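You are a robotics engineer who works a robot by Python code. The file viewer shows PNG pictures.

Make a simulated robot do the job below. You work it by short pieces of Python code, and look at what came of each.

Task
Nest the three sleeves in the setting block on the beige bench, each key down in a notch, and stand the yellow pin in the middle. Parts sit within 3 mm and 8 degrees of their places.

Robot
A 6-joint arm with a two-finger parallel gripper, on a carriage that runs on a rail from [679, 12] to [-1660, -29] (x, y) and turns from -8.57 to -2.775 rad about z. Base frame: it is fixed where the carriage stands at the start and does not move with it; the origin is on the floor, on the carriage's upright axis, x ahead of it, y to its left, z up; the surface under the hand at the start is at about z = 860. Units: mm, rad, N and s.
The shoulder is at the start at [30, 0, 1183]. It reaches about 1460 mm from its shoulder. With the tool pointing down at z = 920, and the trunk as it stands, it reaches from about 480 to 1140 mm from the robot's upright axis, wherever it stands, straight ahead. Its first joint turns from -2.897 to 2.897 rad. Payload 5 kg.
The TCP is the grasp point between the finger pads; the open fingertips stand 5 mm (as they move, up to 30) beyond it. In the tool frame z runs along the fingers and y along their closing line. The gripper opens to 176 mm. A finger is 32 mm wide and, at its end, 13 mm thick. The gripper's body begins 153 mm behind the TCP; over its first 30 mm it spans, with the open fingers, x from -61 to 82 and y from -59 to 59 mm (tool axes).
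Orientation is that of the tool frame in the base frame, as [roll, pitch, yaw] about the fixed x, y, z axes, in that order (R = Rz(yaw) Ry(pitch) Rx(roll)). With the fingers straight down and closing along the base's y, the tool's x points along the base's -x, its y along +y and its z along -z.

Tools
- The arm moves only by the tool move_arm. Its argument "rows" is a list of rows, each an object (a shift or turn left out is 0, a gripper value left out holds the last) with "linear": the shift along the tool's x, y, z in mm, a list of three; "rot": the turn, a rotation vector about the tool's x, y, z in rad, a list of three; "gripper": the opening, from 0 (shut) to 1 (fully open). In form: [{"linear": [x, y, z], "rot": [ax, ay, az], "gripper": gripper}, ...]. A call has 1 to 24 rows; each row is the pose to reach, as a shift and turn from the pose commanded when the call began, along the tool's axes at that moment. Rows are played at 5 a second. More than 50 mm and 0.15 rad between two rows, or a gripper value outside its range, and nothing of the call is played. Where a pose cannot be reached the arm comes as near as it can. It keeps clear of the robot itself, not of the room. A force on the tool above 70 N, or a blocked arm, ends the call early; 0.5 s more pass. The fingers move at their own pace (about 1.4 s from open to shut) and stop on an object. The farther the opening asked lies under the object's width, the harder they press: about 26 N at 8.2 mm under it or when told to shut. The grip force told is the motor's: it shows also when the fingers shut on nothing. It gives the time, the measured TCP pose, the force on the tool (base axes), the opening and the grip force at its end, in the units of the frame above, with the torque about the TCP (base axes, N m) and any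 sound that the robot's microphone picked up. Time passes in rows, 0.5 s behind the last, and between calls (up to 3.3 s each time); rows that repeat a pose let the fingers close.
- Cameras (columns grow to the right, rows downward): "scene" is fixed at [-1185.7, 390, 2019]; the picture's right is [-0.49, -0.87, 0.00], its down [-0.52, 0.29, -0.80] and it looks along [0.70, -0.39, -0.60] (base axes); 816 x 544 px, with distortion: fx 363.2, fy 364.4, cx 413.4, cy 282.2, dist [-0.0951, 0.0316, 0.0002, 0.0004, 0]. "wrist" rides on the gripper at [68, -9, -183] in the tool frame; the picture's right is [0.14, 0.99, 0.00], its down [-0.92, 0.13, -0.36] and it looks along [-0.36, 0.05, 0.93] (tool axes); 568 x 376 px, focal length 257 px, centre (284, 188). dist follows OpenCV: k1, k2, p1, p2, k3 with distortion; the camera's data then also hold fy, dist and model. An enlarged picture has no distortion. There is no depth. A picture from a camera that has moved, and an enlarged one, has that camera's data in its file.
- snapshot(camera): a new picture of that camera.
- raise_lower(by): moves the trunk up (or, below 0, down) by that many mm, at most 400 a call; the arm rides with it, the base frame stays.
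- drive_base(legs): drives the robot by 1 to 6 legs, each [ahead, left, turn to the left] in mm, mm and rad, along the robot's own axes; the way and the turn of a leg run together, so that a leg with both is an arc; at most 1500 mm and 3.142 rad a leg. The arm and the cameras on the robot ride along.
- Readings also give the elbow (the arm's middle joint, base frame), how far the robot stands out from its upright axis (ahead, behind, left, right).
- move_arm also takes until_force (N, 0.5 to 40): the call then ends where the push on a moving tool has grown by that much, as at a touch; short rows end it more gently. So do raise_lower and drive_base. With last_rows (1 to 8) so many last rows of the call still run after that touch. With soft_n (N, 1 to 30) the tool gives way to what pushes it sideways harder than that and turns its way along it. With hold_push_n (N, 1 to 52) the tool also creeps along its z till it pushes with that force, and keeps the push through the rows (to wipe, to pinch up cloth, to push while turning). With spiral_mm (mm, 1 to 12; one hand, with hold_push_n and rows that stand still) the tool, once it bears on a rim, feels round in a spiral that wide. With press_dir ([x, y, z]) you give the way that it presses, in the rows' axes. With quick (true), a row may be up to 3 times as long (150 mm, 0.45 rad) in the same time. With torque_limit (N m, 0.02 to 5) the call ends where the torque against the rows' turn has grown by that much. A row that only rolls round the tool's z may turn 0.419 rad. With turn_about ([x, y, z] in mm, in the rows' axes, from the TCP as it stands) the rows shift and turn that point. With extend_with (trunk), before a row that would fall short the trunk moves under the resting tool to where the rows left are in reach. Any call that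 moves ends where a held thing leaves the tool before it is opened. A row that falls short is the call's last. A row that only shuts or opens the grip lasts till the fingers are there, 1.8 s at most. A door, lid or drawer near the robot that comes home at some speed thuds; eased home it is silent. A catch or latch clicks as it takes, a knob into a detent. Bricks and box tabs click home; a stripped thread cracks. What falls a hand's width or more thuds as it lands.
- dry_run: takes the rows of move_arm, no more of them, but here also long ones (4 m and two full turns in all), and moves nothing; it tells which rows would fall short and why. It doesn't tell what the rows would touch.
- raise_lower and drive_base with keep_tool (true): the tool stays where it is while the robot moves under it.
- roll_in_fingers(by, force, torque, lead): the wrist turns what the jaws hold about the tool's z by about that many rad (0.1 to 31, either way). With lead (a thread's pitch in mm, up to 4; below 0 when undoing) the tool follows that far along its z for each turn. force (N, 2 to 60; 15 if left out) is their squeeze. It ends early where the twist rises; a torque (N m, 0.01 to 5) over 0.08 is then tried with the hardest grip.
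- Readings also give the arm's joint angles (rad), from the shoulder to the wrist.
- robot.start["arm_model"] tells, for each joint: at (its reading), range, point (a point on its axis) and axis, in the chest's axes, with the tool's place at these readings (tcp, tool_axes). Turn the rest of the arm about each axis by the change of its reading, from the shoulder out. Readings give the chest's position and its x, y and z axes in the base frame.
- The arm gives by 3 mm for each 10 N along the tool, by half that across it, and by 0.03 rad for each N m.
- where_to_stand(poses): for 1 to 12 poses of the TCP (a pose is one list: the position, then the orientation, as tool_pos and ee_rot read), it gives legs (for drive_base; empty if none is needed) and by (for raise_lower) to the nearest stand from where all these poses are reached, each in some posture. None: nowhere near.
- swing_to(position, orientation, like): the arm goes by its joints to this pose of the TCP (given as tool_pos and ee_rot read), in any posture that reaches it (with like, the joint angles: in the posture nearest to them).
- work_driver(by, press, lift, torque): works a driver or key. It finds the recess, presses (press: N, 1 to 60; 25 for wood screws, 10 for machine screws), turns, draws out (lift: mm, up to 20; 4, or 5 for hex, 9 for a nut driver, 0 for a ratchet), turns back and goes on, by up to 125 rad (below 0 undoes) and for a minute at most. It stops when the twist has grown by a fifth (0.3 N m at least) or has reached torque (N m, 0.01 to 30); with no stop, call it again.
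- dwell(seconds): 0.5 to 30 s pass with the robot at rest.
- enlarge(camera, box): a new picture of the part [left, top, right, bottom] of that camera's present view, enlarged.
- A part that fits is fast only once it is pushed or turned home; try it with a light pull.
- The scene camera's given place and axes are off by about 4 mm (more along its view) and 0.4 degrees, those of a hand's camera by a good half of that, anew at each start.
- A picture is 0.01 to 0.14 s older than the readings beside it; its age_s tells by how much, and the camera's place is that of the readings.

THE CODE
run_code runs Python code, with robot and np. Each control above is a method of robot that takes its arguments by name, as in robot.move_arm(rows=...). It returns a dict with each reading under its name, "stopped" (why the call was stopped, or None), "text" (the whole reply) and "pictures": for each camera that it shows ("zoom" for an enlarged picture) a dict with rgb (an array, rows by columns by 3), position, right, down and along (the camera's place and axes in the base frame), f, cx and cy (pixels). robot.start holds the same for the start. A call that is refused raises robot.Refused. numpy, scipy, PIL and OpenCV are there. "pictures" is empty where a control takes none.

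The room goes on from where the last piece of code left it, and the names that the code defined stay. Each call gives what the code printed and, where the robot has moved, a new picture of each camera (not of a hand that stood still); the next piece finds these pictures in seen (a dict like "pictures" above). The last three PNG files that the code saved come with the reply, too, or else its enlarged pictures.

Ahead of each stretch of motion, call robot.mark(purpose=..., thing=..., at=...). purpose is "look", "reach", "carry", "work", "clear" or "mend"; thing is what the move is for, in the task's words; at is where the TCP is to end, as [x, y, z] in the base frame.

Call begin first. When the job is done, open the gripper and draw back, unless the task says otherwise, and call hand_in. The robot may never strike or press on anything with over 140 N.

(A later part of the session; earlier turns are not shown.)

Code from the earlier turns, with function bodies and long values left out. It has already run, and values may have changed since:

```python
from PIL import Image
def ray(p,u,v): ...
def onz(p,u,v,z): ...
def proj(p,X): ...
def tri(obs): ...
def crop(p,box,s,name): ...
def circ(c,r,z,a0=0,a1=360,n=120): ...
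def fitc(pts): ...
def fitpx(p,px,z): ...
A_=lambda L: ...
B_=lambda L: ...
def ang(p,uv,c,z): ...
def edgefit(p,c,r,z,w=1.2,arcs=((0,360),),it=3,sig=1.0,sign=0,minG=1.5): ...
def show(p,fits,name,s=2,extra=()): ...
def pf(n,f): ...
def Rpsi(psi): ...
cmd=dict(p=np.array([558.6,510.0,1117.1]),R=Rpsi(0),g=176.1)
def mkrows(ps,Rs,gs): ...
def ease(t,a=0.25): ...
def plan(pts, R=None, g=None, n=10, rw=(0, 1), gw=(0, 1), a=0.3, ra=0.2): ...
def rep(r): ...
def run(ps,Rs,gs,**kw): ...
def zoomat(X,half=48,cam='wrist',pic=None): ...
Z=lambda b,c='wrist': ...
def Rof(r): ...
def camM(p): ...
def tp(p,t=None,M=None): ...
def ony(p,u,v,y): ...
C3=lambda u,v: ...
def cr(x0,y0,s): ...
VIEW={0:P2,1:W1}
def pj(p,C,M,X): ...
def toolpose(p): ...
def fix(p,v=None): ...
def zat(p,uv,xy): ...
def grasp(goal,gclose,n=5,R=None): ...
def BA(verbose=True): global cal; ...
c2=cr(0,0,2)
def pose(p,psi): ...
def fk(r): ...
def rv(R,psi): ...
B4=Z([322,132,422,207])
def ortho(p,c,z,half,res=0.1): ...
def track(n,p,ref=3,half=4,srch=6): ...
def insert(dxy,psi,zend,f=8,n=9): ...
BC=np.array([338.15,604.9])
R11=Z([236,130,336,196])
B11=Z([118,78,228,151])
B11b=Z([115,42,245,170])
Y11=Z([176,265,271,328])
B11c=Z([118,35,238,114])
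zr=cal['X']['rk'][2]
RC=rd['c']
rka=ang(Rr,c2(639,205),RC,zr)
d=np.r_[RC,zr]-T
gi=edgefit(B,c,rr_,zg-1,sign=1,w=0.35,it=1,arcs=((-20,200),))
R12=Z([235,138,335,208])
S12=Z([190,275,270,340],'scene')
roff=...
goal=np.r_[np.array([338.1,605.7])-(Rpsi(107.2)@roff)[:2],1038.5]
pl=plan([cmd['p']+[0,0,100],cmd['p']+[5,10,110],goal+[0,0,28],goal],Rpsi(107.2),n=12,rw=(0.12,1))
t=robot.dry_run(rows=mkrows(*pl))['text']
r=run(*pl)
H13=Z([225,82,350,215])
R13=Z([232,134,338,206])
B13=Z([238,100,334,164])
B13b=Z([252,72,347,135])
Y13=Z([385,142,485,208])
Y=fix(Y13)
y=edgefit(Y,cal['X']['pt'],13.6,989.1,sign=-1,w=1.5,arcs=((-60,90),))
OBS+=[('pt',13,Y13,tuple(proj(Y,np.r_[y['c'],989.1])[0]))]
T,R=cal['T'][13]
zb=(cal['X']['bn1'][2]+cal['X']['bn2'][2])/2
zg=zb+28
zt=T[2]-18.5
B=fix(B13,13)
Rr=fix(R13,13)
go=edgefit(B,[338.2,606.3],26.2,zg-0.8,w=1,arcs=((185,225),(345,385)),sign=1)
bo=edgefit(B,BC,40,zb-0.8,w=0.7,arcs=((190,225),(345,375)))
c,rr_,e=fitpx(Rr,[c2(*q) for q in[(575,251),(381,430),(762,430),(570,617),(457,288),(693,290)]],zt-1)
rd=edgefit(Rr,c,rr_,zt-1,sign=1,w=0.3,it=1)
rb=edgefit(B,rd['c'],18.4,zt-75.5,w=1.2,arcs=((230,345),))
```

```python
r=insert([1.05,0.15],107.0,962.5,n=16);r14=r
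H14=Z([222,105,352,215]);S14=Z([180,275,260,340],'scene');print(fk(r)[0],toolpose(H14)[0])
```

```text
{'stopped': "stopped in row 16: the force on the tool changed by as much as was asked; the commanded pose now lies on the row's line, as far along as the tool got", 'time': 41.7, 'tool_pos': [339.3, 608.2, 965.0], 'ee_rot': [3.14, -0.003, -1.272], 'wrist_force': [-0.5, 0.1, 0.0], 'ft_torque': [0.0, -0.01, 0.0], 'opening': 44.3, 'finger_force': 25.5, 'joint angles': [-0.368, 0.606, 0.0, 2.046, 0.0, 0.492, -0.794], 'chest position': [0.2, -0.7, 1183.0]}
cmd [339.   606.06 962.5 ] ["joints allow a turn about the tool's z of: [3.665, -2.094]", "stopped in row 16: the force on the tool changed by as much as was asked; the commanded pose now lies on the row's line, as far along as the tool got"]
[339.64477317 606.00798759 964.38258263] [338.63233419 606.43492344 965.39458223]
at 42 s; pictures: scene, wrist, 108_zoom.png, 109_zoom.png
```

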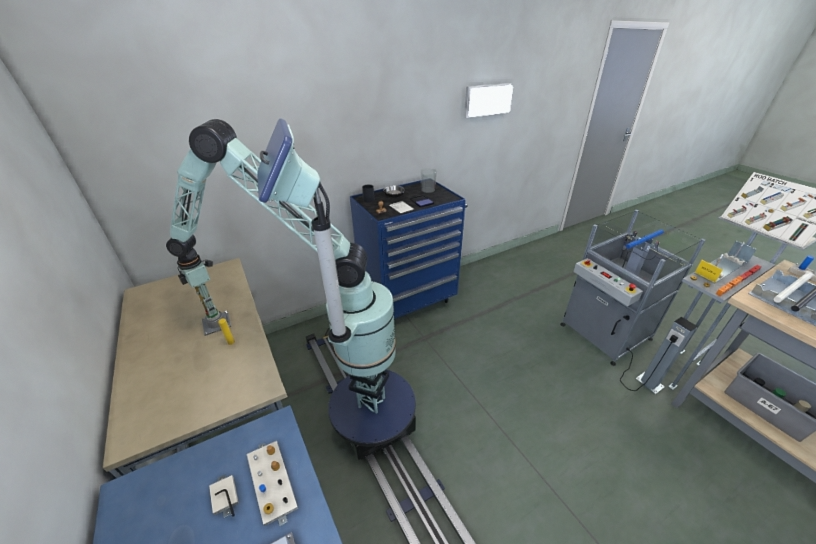

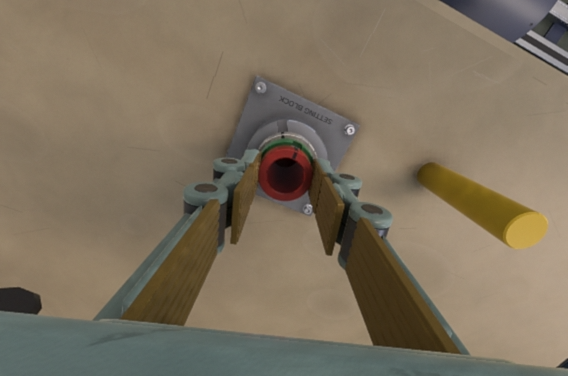

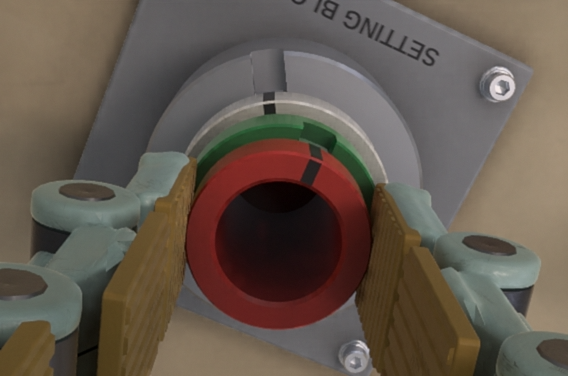

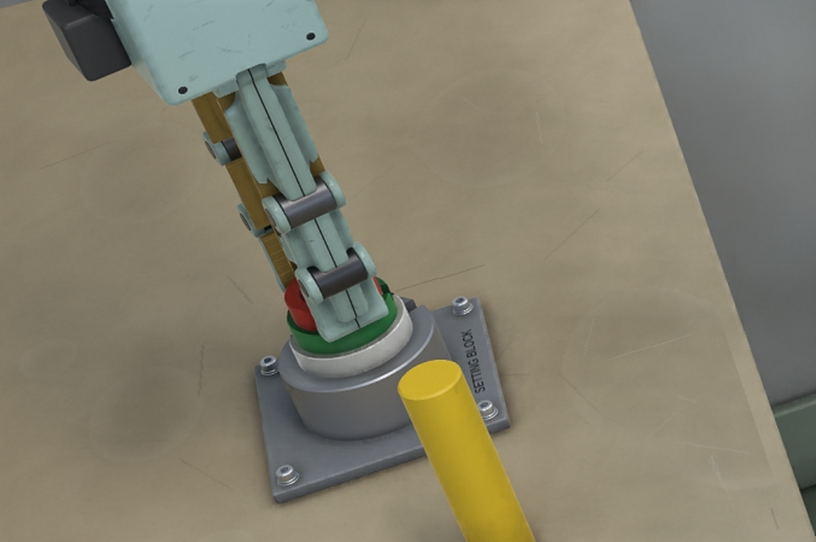

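```python
cmd['p'][2]=965.2
PC=cal['X']['pt'][:2]
pl=plan([cmd['p']+[0,0,95],cmd['p']+[-10,-3,105],[PC[0]+.4,PC[1]-.5,1062],[PC[0]+.4,PC[1]-.5,1037]],n=10)
t=robot.dry_run(rows=mkrows(*pl))['text'];print(np.round(pl[0]).tolist(),t);assert 'every row' in t
assert all(p[2]>1035 for p in pl[0] if np.linalg.norm(p[:2]-PC)<110)
robot.mark(purpose='clear',thing='red sleeve',at=cmd['p'].tolist())
r=run([cmd['p']],[cmd['R']],[60])
robot.mark(purpose='reach',thing='yellow pin',at=[PC[0],PC[1],989])
r=run(*pl);r15=r
Y15=Z([236,130,336,196]);S15=Z([185,275,265,350],'scene')
B15=zoomat([338,606,925],half=60)
crop(Y15,(0,0,568,376),2,'a.png');crop(B15,(0,0,568,376),3,'b.png');Image.fromarray(S15['rgb']).save('c.png')
```

```text
[[339.0, 606.0, 971.0], [339.0, 606.0, 988.0], [335.0, 605.0, 1017.0], [317.0, 600.0, 1045.0], [285.0, 590.0, 1057.0], [252.0, 581.0, 1059.0], [219.0, 571.0, 1056.0], [192.0, 563.0, 1050.0], [177.0, 559.0, 1042.0], [175.0, 558.0, 1037.0]] every row is in reach
{'stopped': None, 'time': 42.2, 'tool_pos': [340.1, 607.0, 963.9], 'ee_rot': [3.14, -0.003, -1.272], 'wrist_force': [-1.4, -0.6, 0.6], 'ft_torque': [0.04, 0.03, -0.03], 'opening': 59.7, 'finger_force': 0.1, 'joint angles': [-0.368, 0.607, 0.0, 2.046, 0.0, 0.49, -0.794], 'chest position': [0.2, -0.8, 1183.0]}
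cmd [339.   606.06 965.2 ] ['mean force: [0.17, 0.16, 0.35]', "joints allow a turn about the tool's z of: [3.665, -2.094]"]
{'stopped': None, 'time': 44.7, 'tool_pos': [174.9, 560.3, 1035.9], 'ee_rot': [-3.139, 0.0, -1.273], 'wrist_force': [0.4, 0.0, 1.2], 'ft_torque': [0.0, -0.01, -0.01], 'opening': 59.7, 'finger_force': 0.1, 'joint angles': [-0.59, 0.407, 0.0, 2.241, -0.005, 0.492, -0.565], 'chest position': [0.2, -0.8, 1183.1]}
cmd [ 174.68  558.14 1037.  ] ["joints allow a turn about the tool's z of: [3.491, -2.443]"]
at 45 s; pictures: scene, wrist, a.png, b.png, c.png
```

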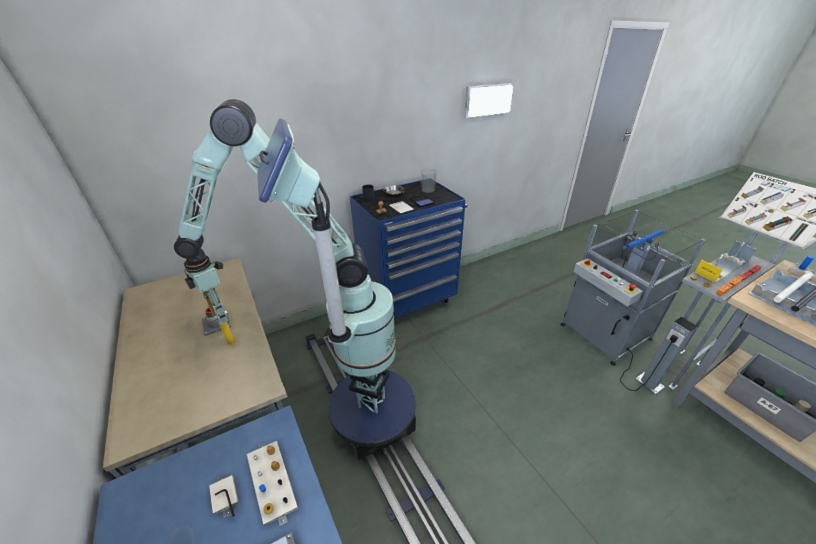

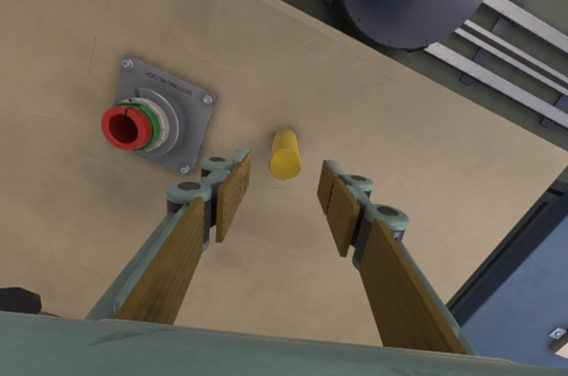

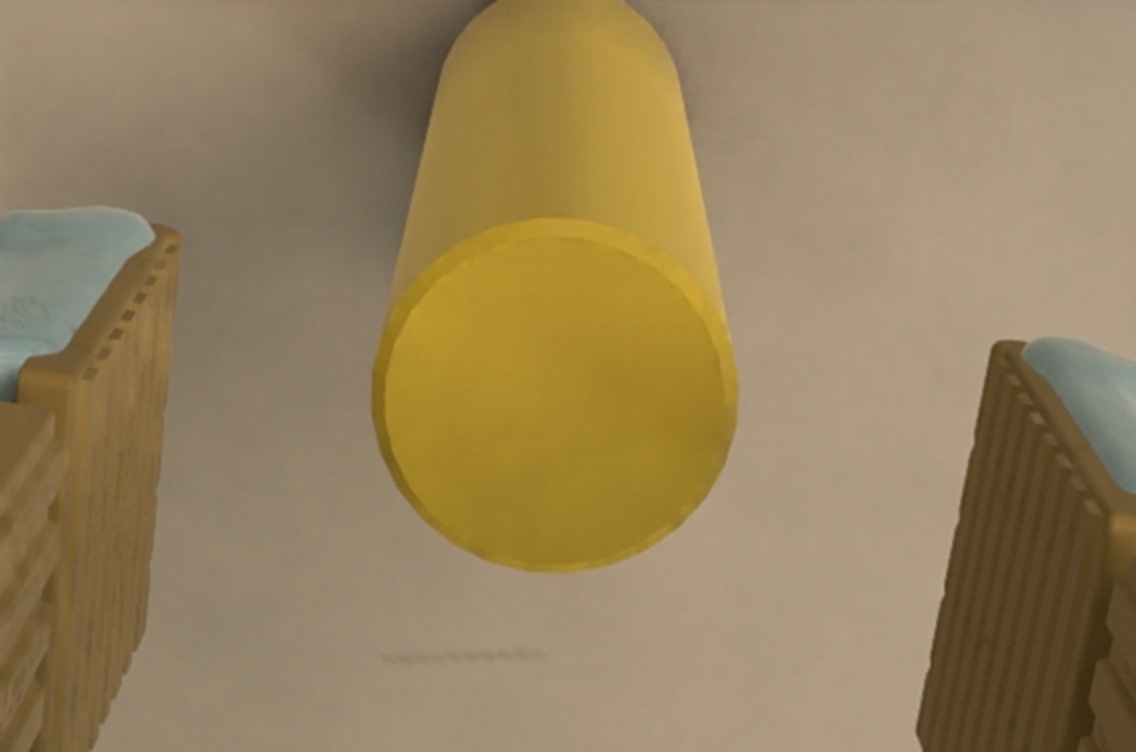

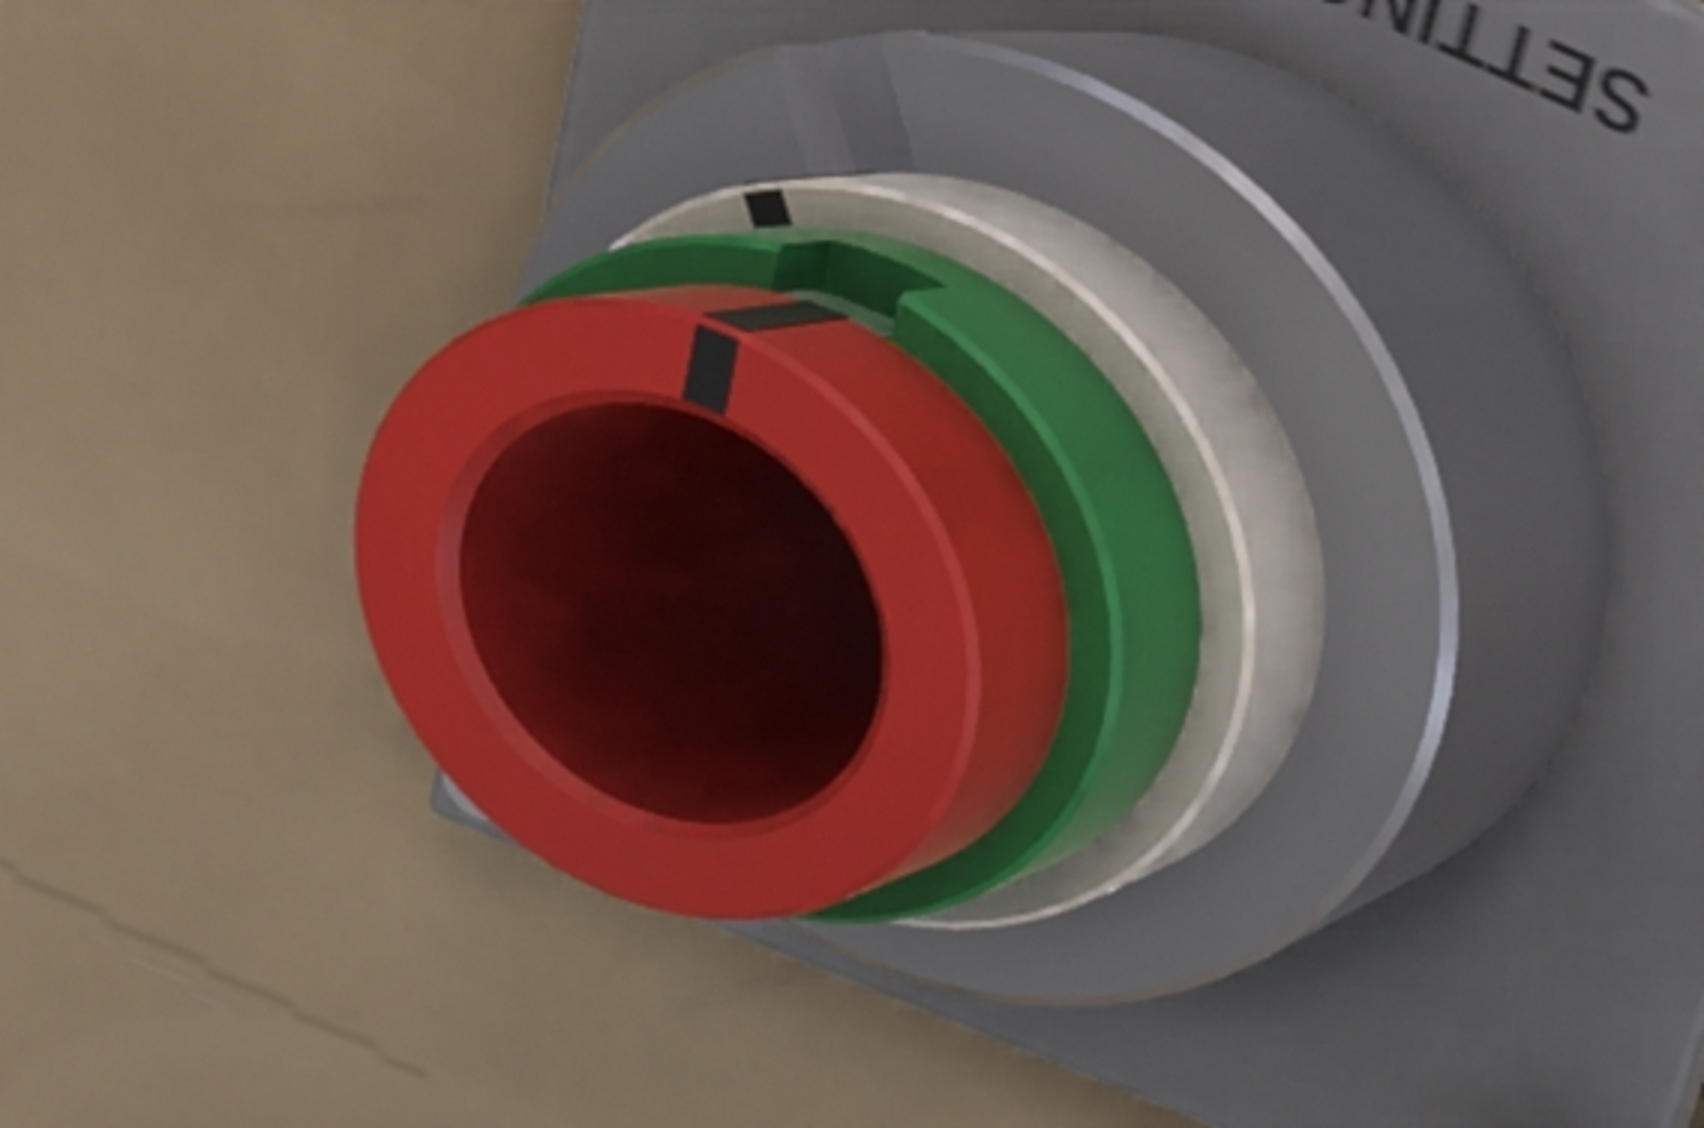

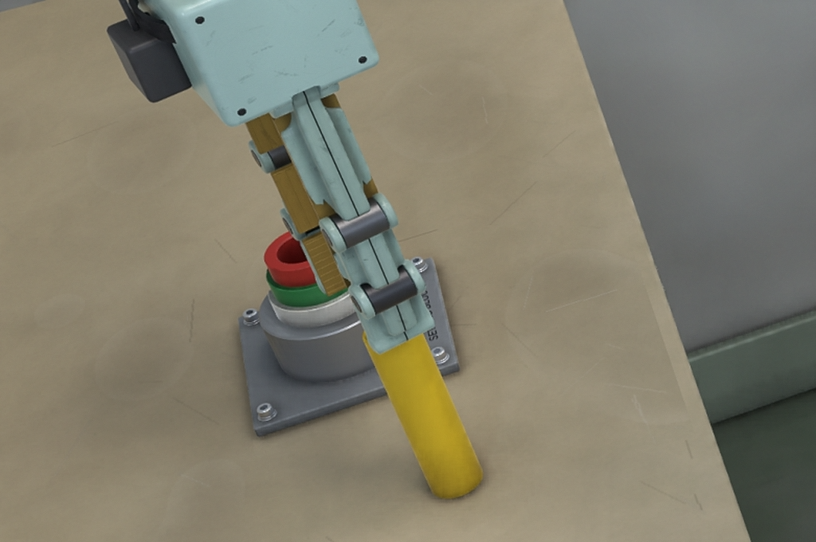

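```python
B15b=Z([112,48,222,121]);B15c=Z([138,138,233,201])
VIEW[15]=Y15
Y=fix(Y15);c,rr_,e=fitpx(Y,[c2(*q) for q in[(555,237),(385,398),(724,398),(555,563),(430,287),(680,287)]],989.1);print(c,rr_,e)
OBS+=[('b1',15,B15b,track('b1',B15b,ref=5,half=3,srch=3)),('b4',15,B15b,track('b4',B15b,ref=5,half=3,srch=3)),('b3',15,B15c,track('b3',B15c,ref=5,half=3,srch=3)),('pt',15,Y15,tuple(proj(Y,np.r_[c,989.1])[0]))]
BA();T,R=cal['T'][15];print(rv(R,107),rv(fk(r)[1],107),fk(r)[0])
zp=cal['X']['pt'][2];Y=fix(Y15,15);y=edgefit(Y,cal['X']['pt'],14.9,zp-1.2,w=0.6,arcs=((10,200),));pf('pin',y)
d=np.r_[y['c'],zp]-T;print(d);assert np.linalg.norm(d[:2])<3
goal=cmd['p']+d
robot.mark(purpose='reach',thing='yellow pin',at=goal.tolist())
r=grasp(goal,19,n=5);r16=r
Y16=Z([225,120,345,210]);S16=Z([185,275,265,350],'scene')
crop(Y16,(0,0,568,376),2,'a.png');Image.fromarray(S16['rgb']).save('c.png')
```

```text
[175.91174012 560.12002669] 13.759139058578583 0.06918411157219151
b1 [-0.7  1.7] 0.42 [75.4 82.8]
b4 [0.1 1.3] 0.52 [488.6 266.7]
b3 [-1.1 -2.5] 0.43 [286.6 180.5]
cost 92.98946414142779 273 max 12.41581530171338 79 81
wrist [-0.77 -0.25  1.58  3.3   0.8   2.35] [0.3  0.3  0.94 1.16 1.24 0.98] scene [ 3.51 -1.15  1.83 -1.66  0.92 -2.05]
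views [[ 0.31  0.01  0.18  0.89 -1.21  0.11]
 [-1.29  0.05  0.47  1.03 -0.53  1.5 ]
 [ 0.14  0.44 -0.19  0.32 -0.63  0.84]
 [ 0.64  0.58 -0.69 -0.7  -0.86 -2.96]
 [-0.21  0.26 -0.44 -1.16  0.44  0.27]
 [-0.09  0.97 -0.15 -1.29  0.73 -1.04]
 [-0.39 -0.16  0.46 -1.25  1.27  0.13]
 [ 0.56 -0.26  0.56 -1.25 -0.51 -0.4 ]
 [ 0.14  0.04 -0.87 -2.08  0.27 -1.15]
 [ 0.21 -1.   -0.29 -1.02 -0.67 -0.13]
 [-0.43 -1.44  0.99  5.17 -1.99 -4.79]]
dy,hw,tip 0.41568335748044244 16.046763066439592 [ 3.96221256 27.53759572 29.84451953]
{'b1': [390.48, 555.14, 872.79], 'b2': [388.61, 657.6, 873.3], 'b3': [285.93, 655.77, 872.62], 'b4': [288.03, 553.53, 873.85], 'bn1': [347.98, 580.67, 904.23], 'bn2': [355.81, 585.15, 904.4], 'gk': [398.67, 699.19, 922.87], 'gn1': [376.62, 740.8, 922.32], 'gn2': [384.67, 745.4, 922.45], 'pt': [175.47, 558.85, 989.86], 'rk': [306.82, 491.89, 937.2], 'wk': [518.61, 505.83, 908.89], 'wn1': [558.94, 532.49, 908.44], 'wn2': [556.81, 541.33, 908.33]}
{0: [558.5, 509.67, 1117.41], 1: [528.75, 531.09, 972.68], 2: [530.18, 530.57, 926.58], 3: [428.78, 568.75, 1002.66], 4: [425.07, 572.17, 1002.24], 5: [337.99, 606.02, 980.98], 7: [394.12, 722.26, 968.73], 9: [338.69, 605.97, 1009.04], 11: [289.03, 498.8, 983.68], 13: [337.53, 606.82, 1037.62], 15: [174.33, 559.88, 1036.64]}
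[ 8.4 -3.8 -3.1] [ 1.  -2.7  0.2] [ 174.91018308  559.3031802  1035.98766338]
pin [175.54 559.07] r 14.95 z 988.6601022702224 res 0.025 95 95
[  1.2036206   -0.81559651 -46.78149829]
{'stopped': None, 'time': 47.0, 'tool_pos': [175.7, 559.3, 988.4], 'ee_rot': [-3.14, 0.0, -1.273], 'wrist_force': [0.4, 0.1, 0.3], 'ft_torque': [-0.01, 0.0, -0.01], 'opening': 30.1, 'finger_force': 25.8, 'joint angles': [-0.585, 0.476, 0.0, 2.271, -0.002, 0.393, -0.574], 'chest position': [0.2, -0.7, 1183.0]}
cmd [175.88 557.32 990.22] ["joints allow a turn about the tool's z of: [3.491, -2.443]"]
at 47 s; pictures: scene, wrist, a.png, c.png
```

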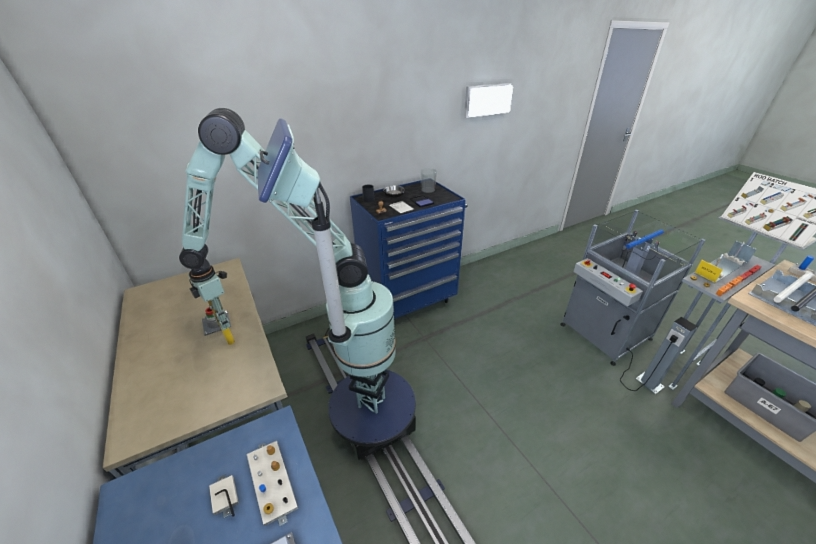

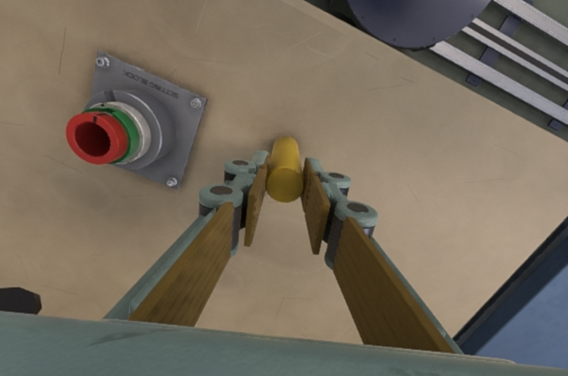

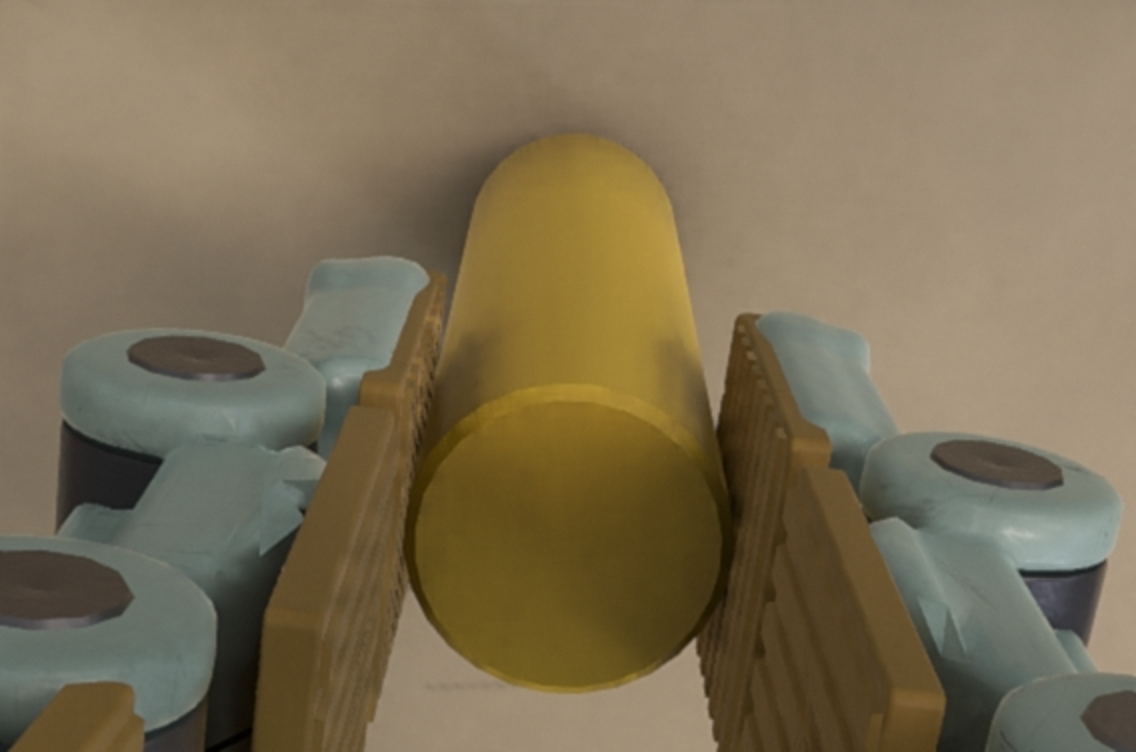

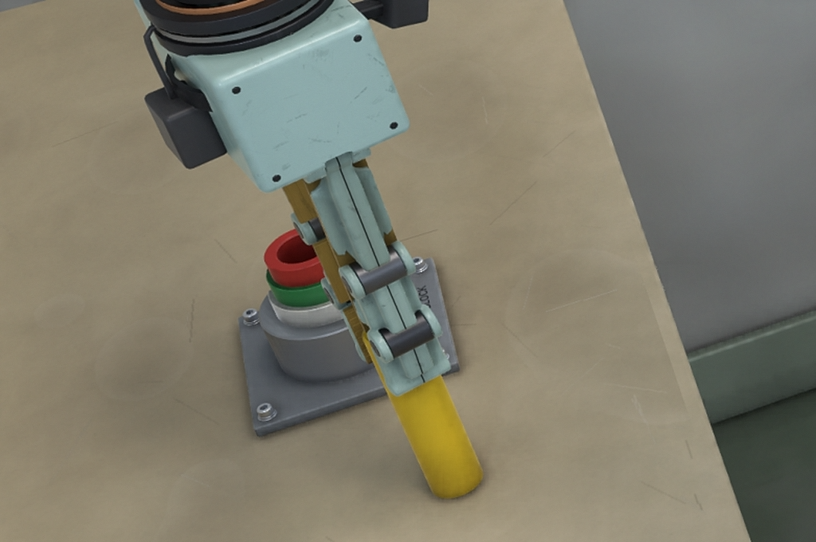

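```python
OBS=[o for o in OBS if o[1]!=15];VIEW.pop(15);BA(False)
Yt=fix(Y16,'t')
top=[c2(*q) for q in[(570,401),(417,540),(720,545),(568,685),(460,442),(678,442)]]
bot=[c2(*q) for q in[(574,133),(530,143),(620,145),(494,171),(652,172),(477,202),(669,203)]]
pt_=fitpx(Yt,top,0.2);pb_=fitpx(Yt,bot,128.2);print(pt_,pb_)
pb=edgefit(Yt,pb_[0],pb_[1],128.2,w=0.8,arcs=((-70,70),));pf('bottom in tool',pb)
print(toolpose(Y16)[0],fk(r)[0])
goal=np.r_[np.array([338.6,605.6])-(Rpsi(107)@np.r_[pb['c'],0])[:2],1086.5]
pl=plan([cmd['p']+[0,0,115],cmd['p']+[15,5,130],goal+[0,0,30],goal],n=12)
t=robot.dry_run(rows=mkrows(*pl))['text'];print(np.round(pl[0]).tolist(),t);assert 'every row' in t
assert all(p[2]>1085 for p in pl[0] if np.linalg.norm(p[:2]-BC)<80)
robot.mark(purpose='carry',thing='yellow pin',at=[goal[0],goal[1],996])
r=run(*pl);r17=r
Y17=Z([225,120,345,210]);S17=Z([180,265,260,335],'scene');B17=Z([238,95,334,159]);B17b=Z([248,72,343,135])
crop(B17b,(0,0,568,376),2,'a.png');crop(B17,(0,0,568,376),3,'b.png');Image.fromarray(S17['rgb']).save('c.png')
```

```text
(array([-0.59361998, -0.22200751]), np.float64(13.746940008413045), np.float64(0.06394735051583689)) (array([-0.01322713,  0.65391046]), np.float64(14.684774275619546), np.float64(0.031043690792805067))
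bottom in tool [-0.38  0.64] r 15.0 z 128.2 res 0.026 70 70
[176.47004352 558.08109935 988.69384677] [176.8458294  557.87462823 989.88483148]
[[176.0, 557.0, 995.0], [176.0, 557.0, 1008.0], [177.0, 558.0, 1029.0], [182.0, 559.0, 1058.0], [196.0, 563.0, 1085.0], [221.0, 571.0, 1102.0], [251.0, 580.0, 1108.0], [281.0, 588.0, 1109.0], [309.0, 597.0, 1105.0], [329.0, 602.0, 1099.0], [338.0, 605.0, 1091.0], [339.0, 605.0, 1086.0]] every row is in reach
{'stopped': None, 'time': 49.7, 'tool_pos': [339.3, 606.5, 1086.3], 'ee_rot': [3.141, 0.0, -1.271], 'wrist_force': [-0.6, 0.3, -0.6], 'ft_torque': [-0.01, -0.01, -0.04], 'opening': 30.1, 'finger_force': 25.8, 'joint angles': [-0.368, 0.456, 0.0, 1.976, 0.0, 0.709, -0.794], 'chest position': [0.2, -0.5, 1183.0]}
cmd [ 339.32  605.42 1086.5 ] ["joints allow a turn about the tool's z of: [3.665, -2.094]"]
at 50 s; pictures: scene, wrist, a.png, b.png, c.png
```

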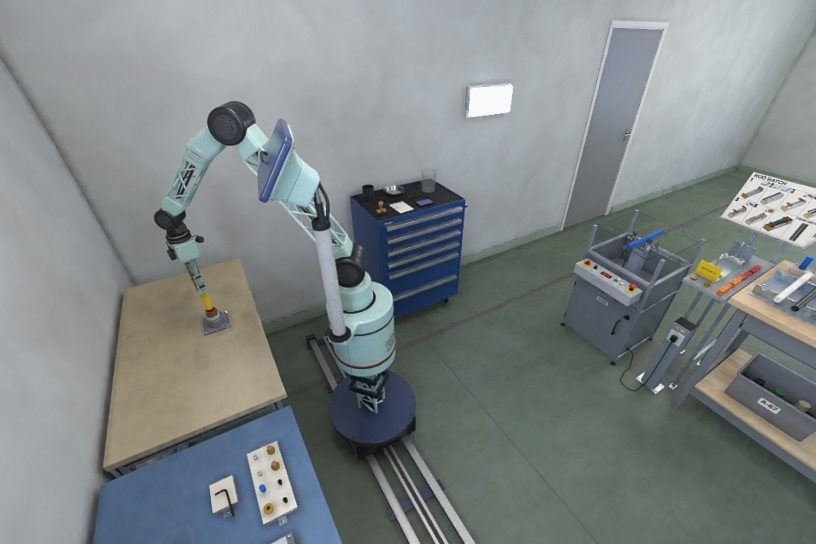

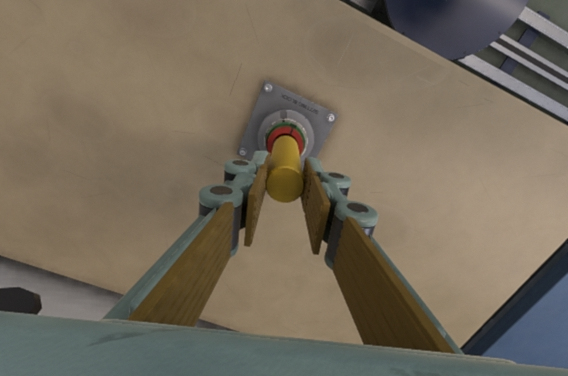

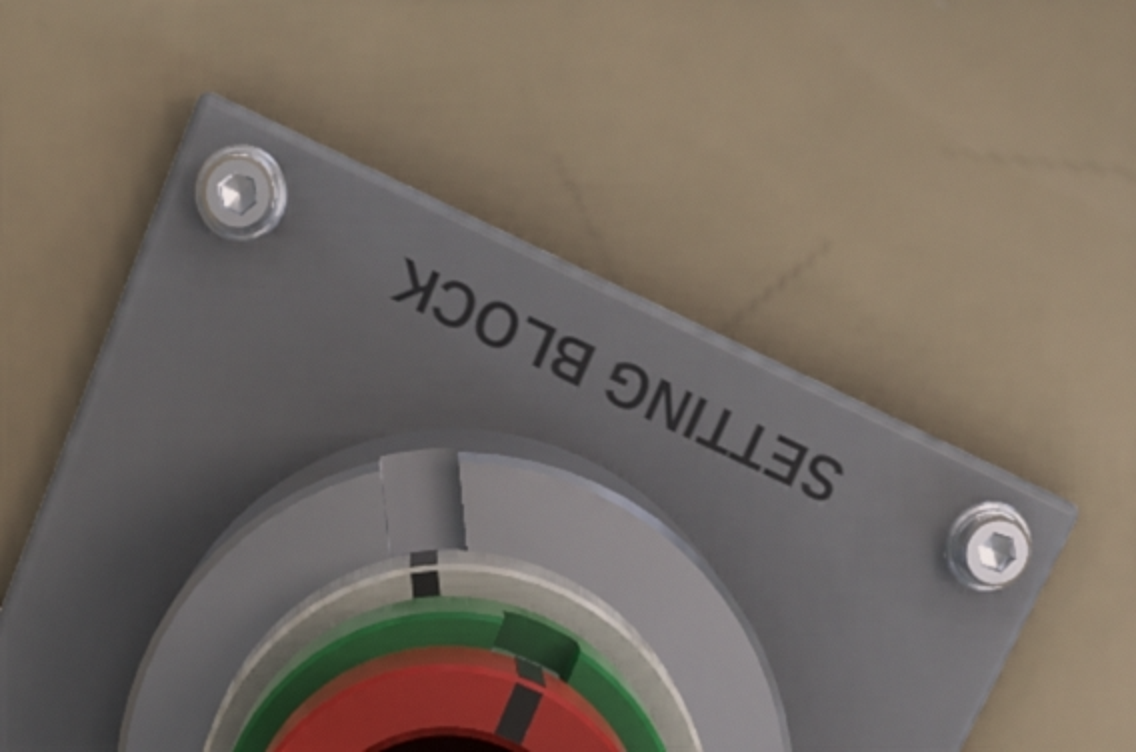

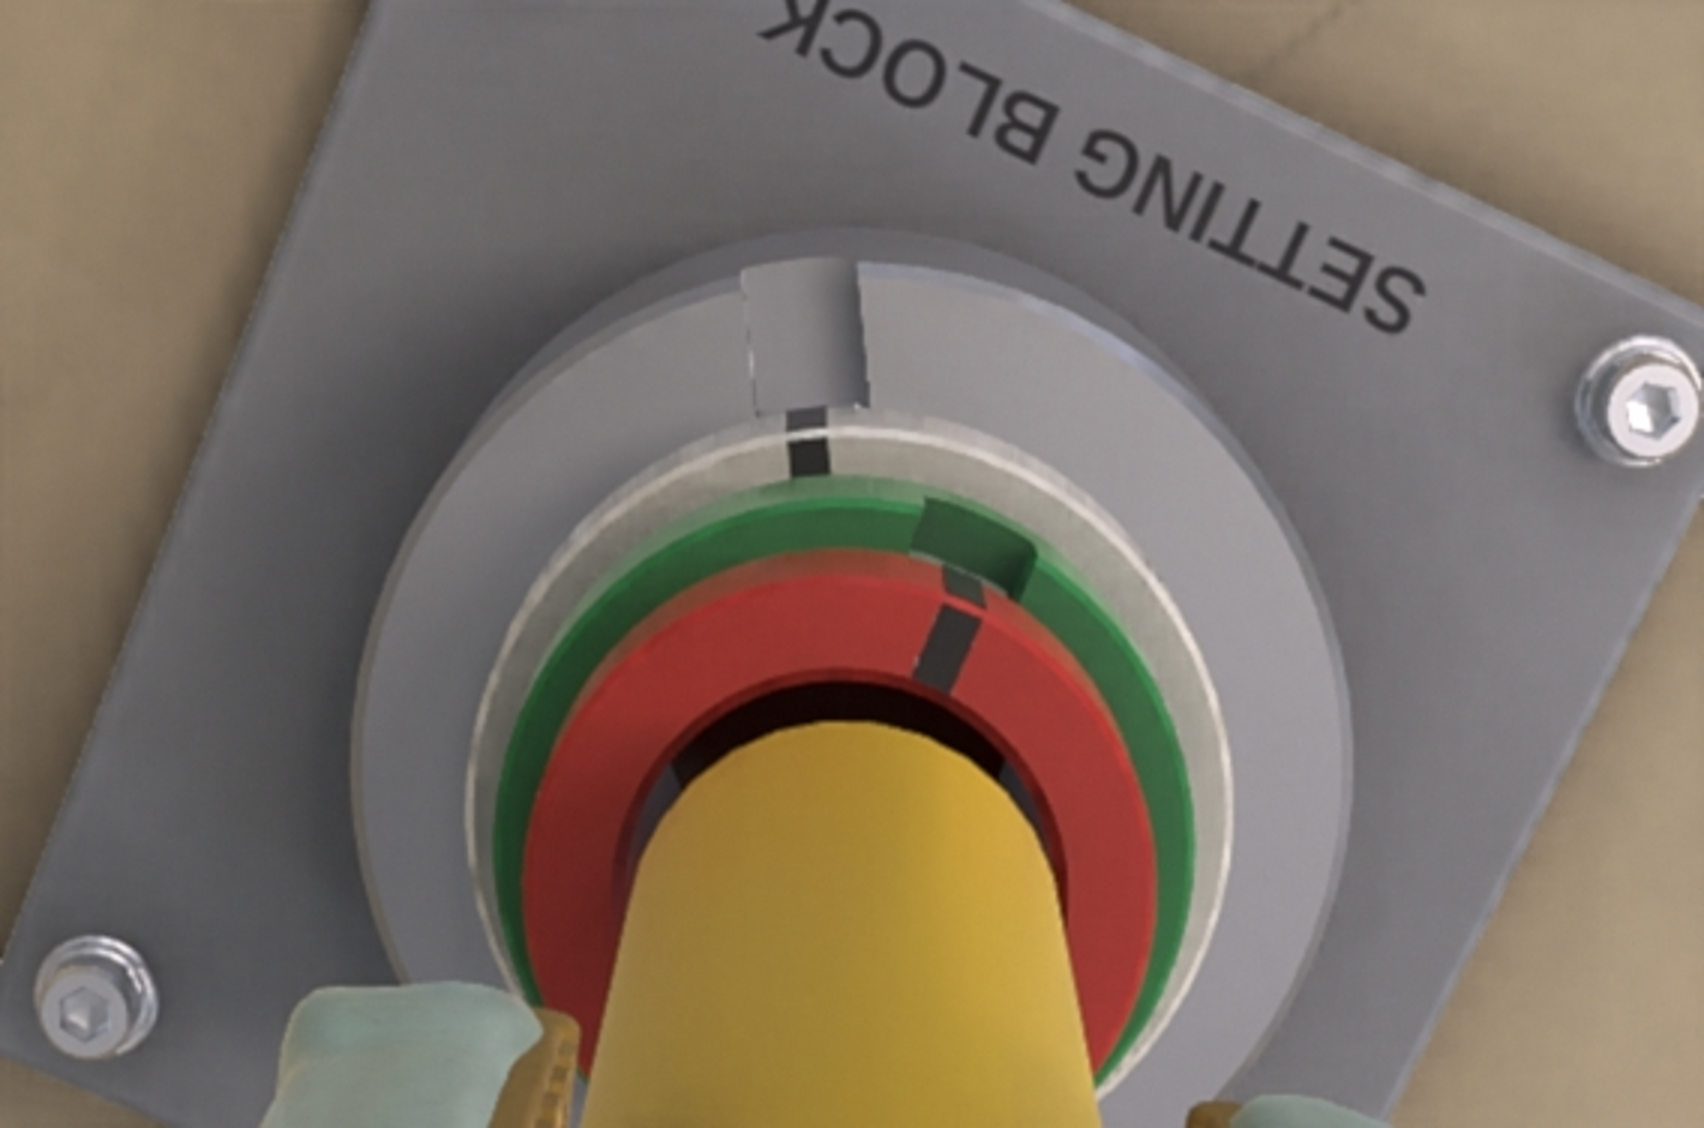

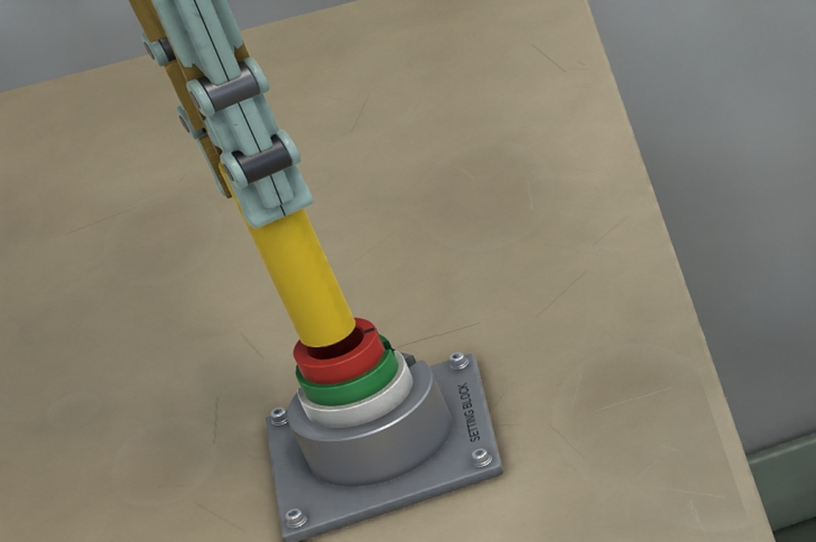

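```python
VIEW[17]=B17
OBS+=[('b1',17,B17b,c2(236,194)),('b4',17,B17b,c2(998,552)),('b2',17,B17,C3(84,1014))];BA(False)
T,R=cal['T'][17];print(T,rv(R,107),rv(fk(r)[1],107),fk(r)[0])
zb=(cal['X']['bn1'][2]+cal['X']['bn2'][2])/2;zr=zb+42
B=fix(B17,17);Y=fix(Y17,17)
c,rr_,e=fitpx(B,[C3(*q) for q in[(612,890),(650,765),(740,690),(845,667),(960,698),(1030,770),(1068,890)]],zr)
ri=edgefit(B,c,rr_,zr,w=0.3,it=1,sign=1,arcs=((195,375),));pf('red in',ri)
ro=edgefit(B,c,22.6,zr-0.8,w=0.7,arcs=((165,215),(350,395)));pf('red out',ro)
pb=edgefit(B,c,14.95,T[2]-128.2,w=1.3,sign=-1,arcs=((215,355),));pf('pin bottom',pb)
print('pin top',fitpx(Y,top,T[2]-0.2))
show(B,[ri,ro,pb],'a.png');show(Y,[],'b.png',extra=[np.array([onz(Y,*q,T[2]) for q in top])])
# floor of the block from the earlier view
Bq=fix(B4,4)
for z in(862,864,866,868):print(z,fitpx(Bq,[c2(*q) for q in[(585,198),(605,250),(611,300),(600,370),(575,425),(545,460)]],z),[round(float(np.linalg.norm(onz(Bq,*c2(*q),z)[:2]-[338.1,605.4])),1) for q in[(585,198),(611,300),(545,460)]])
```

```text
[ 339.67660684  606.54727244 1086.19944853] [-0.6  1.4  1.7] [ 0.4 -0.3  2.8] [ 339.71590908  606.33019529 1085.83014118]
red in [339.15 606.3 ] r 16.37 z 946.222372520722 res 0.02 88 88
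red out [339.16 606.22] r 22.79 z 945.4223725207221 res 0.025 48 45
pin bottom [338.76 606.54] r 15.03 z 957.9994485311886 res 0.028 70 70
pin top (array([339.71775386, 607.18694431]), np.float64(13.745383883202381), np.float64(0.06354743249043661))
862 (array([340.42949   , 607.61109061]), np.float64(29.797837706165176), np.float64(0.10323778214858573)) [26.8, 27.5, 29.7]
864 (array([340.90898874, 606.97176325]), np.float64(29.612934503733708), np.float64(0.10259716531158729)) [26.5, 26.8, 28.8]
866 (array([341.38848748, 606.3324359 ]), np.float64(29.42803130124378), np.float64(0.10195654847477122)) [26.2, 26.1, 27.8]
868 (array([341.86798622, 605.69310854]), np.float64(29.243128098792813), np.float64(0.10131593163782178)) [25.9, 25.4, 26.8]
at 50 s; pictures: a.png, b.png
```

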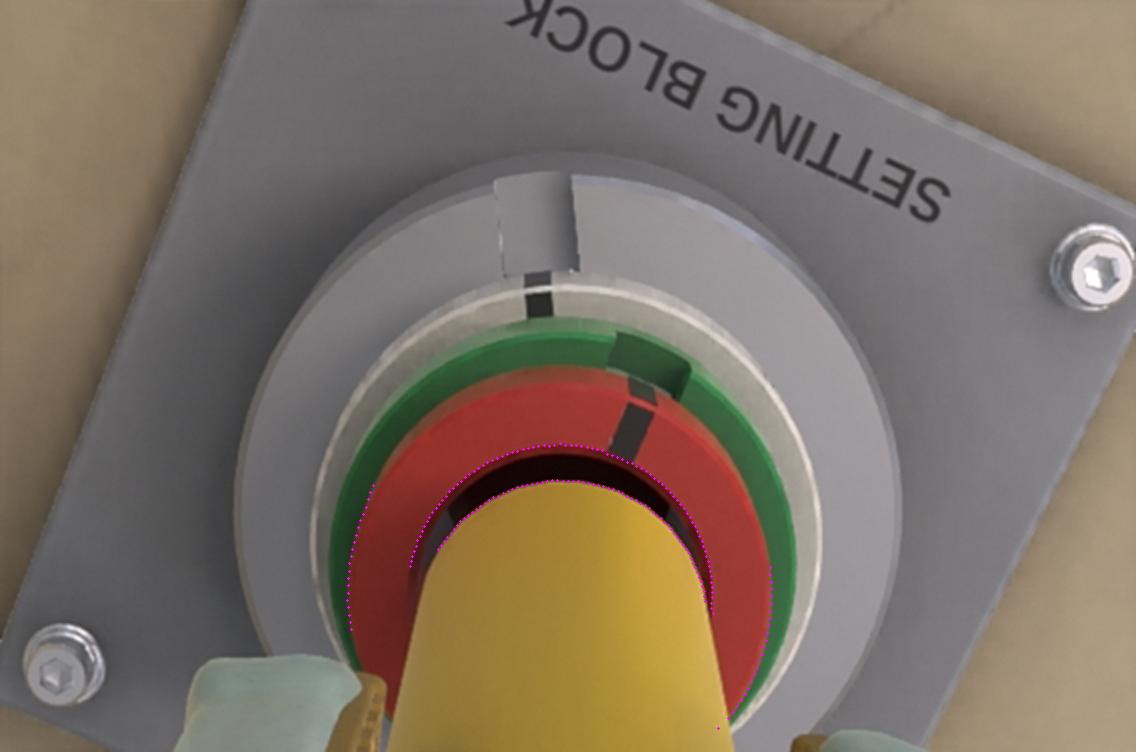

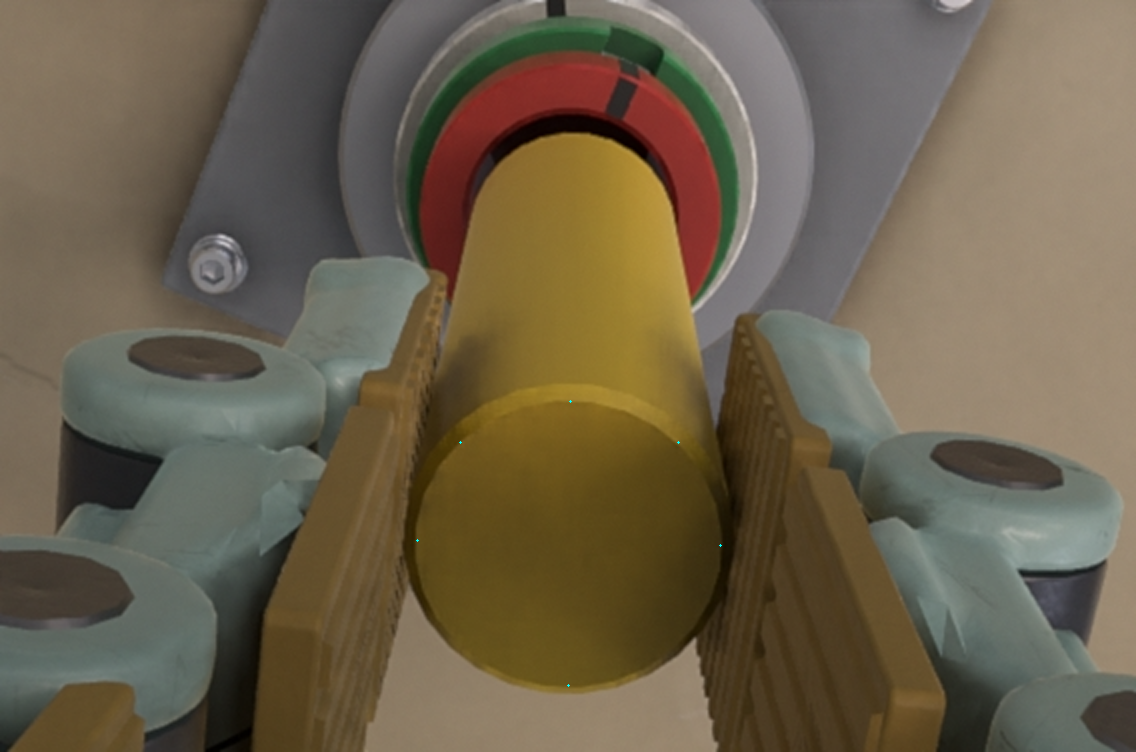

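```python
r=insert([0.1,-0.45],107.0,991.0,n=19);r18=r
H18=Z([222,105,352,215]);S18=Z([180,275,260,340],'scene');print(fk(r)[0],toolpose(H18)[0])
```

```text
{'stopped': "stopped in row 19: the force on the tool changed by as much as was asked; the commanded pose now lies on the row's line, as far along as the tool got", 'time': 54.1, 'tool_pos': [341.3, 604.8, 997.0], 'ee_rot': [-3.14, 0.002, -1.273], 'wrist_force': [-2.0, -0.1, 0.3], 'ft_torque': [0.05, 0.02, -0.01], 'opening': 30.1, 'finger_force': 25.8, 'joint angles': [-0.367, 0.562, 0.0, 2.035, 0.0, 0.545, -0.798], 'chest position': [0.2, -0.7, 1183.0]}
cmd [339.42 604.97 991.  ] ["joints allow a turn about the tool's z of: [3.665, -2.094]", "stopped in row 19: the force on the tool changed by as much as was asked; the commanded pose now lies on the row's line, as far along as the tool got"]
[339.83939512 604.96507571 996.72814301] [340.58854891 604.74460915 996.59683303]
at 54 s; pictures: scene, wrist, 133_zoom.png, 134_zoom.png
```

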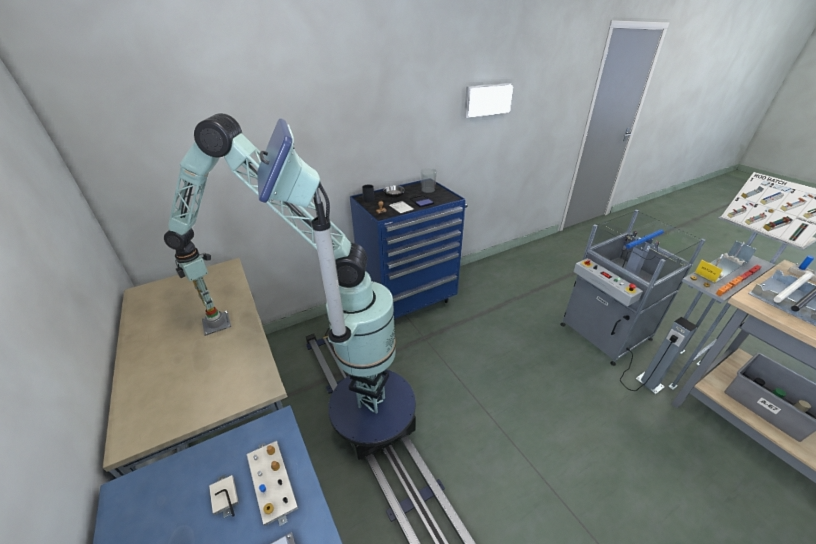

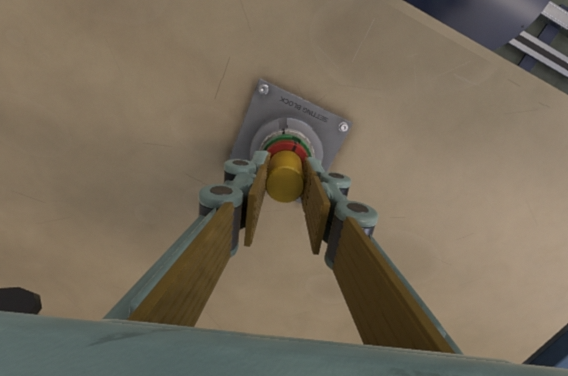

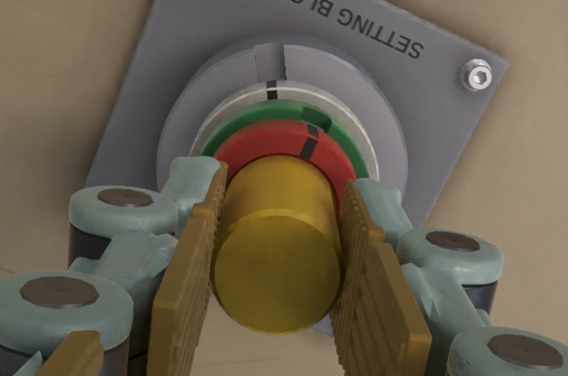

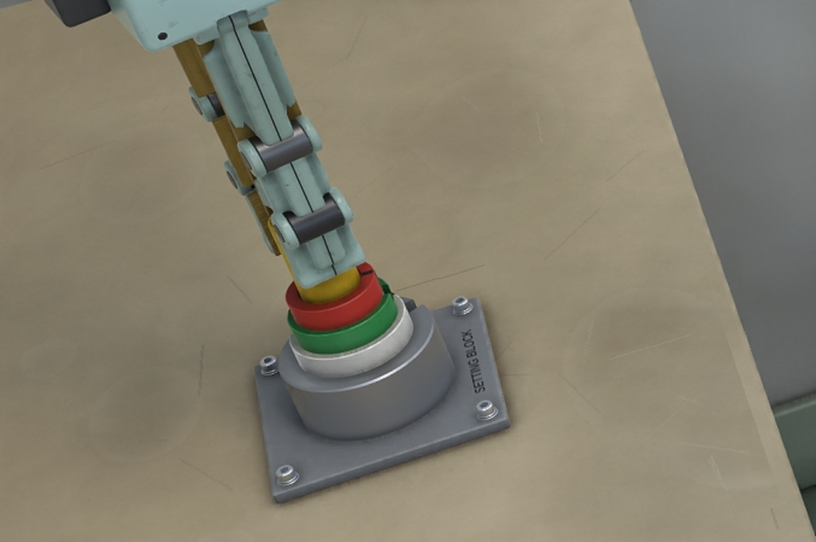

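```python
cmd['p'][2]=997.0
robot.mark(purpose='clear',thing='yellow pin',at=[339.4,605,1140])
r=run([cmd['p']],[cmd['R']],[60])
r=run(*plan([cmd['p']+[0,0,143]],n=7))
S19=Z([180,275,260,340],'scene');H19=Z([236,95,336,170])
S=fix(S19,'s');H=fix(H19)
ex=[circ([338.4,605.8],rr_,z,n=36) for rr_,z in((39.3,zb),(29.2,zb+14),(25.6,zb+28),(22.2,zb+42),(13.8,996.5))]
show(S,[],'b.png',extra=ex);Image.open('b.png').crop((460,340,1060,1040)).save('b.png')
crop(S19,(230,170,530,520),3,'a.png');crop(H19,(0,0,568,376),2,'c.png')
```

```text
{'stopped': None, 'time': 54.9, 'tool_pos': [341.3, 604.8, 997.0], 'ee_rot': [-3.14, 0.002, -1.273], 'wrist_force': [-0.3, -0.5, 1.1], 'ft_torque': [0.03, -0.01, -0.04], 'opening': 60.0, 'finger_force': 0.0, 'joint angles': [-0.367, 0.562, 0.0, 2.035, 0.0, 0.545, -0.798], 'chest position': [0.2, -0.7, 1183.0]}
cmd [339.42 604.97 997.  ] ['mean force: [-0.02, -0.35, 0.3]', "joints allow a turn about the tool's z of: [3.665, -2.094]"]
{'stopped': None, 'time': 56.7, 'tool_pos': [341.5, 605.8, 1139.7], 'ee_rot': [-3.138, 0.002, -1.273], 'wrist_force': [-0.2, 0.1, -0.3], 'ft_torque': [-0.02, 0.02, -0.03], 'opening': 60.0, 'finger_force': 0.1, 'joint angles': [-0.365, 0.4, 0.0, 1.93, 0.0, 0.81, -0.796], 'chest position': [0.3, -0.5, 1183.0]}
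cmd [ 339.42  604.97 1140.  ] ["joints allow a turn about the tool's z of: [3.665, -2.094]"]
at 57 s; pictures: scene, wrist, b.png, a.png, c.png
```

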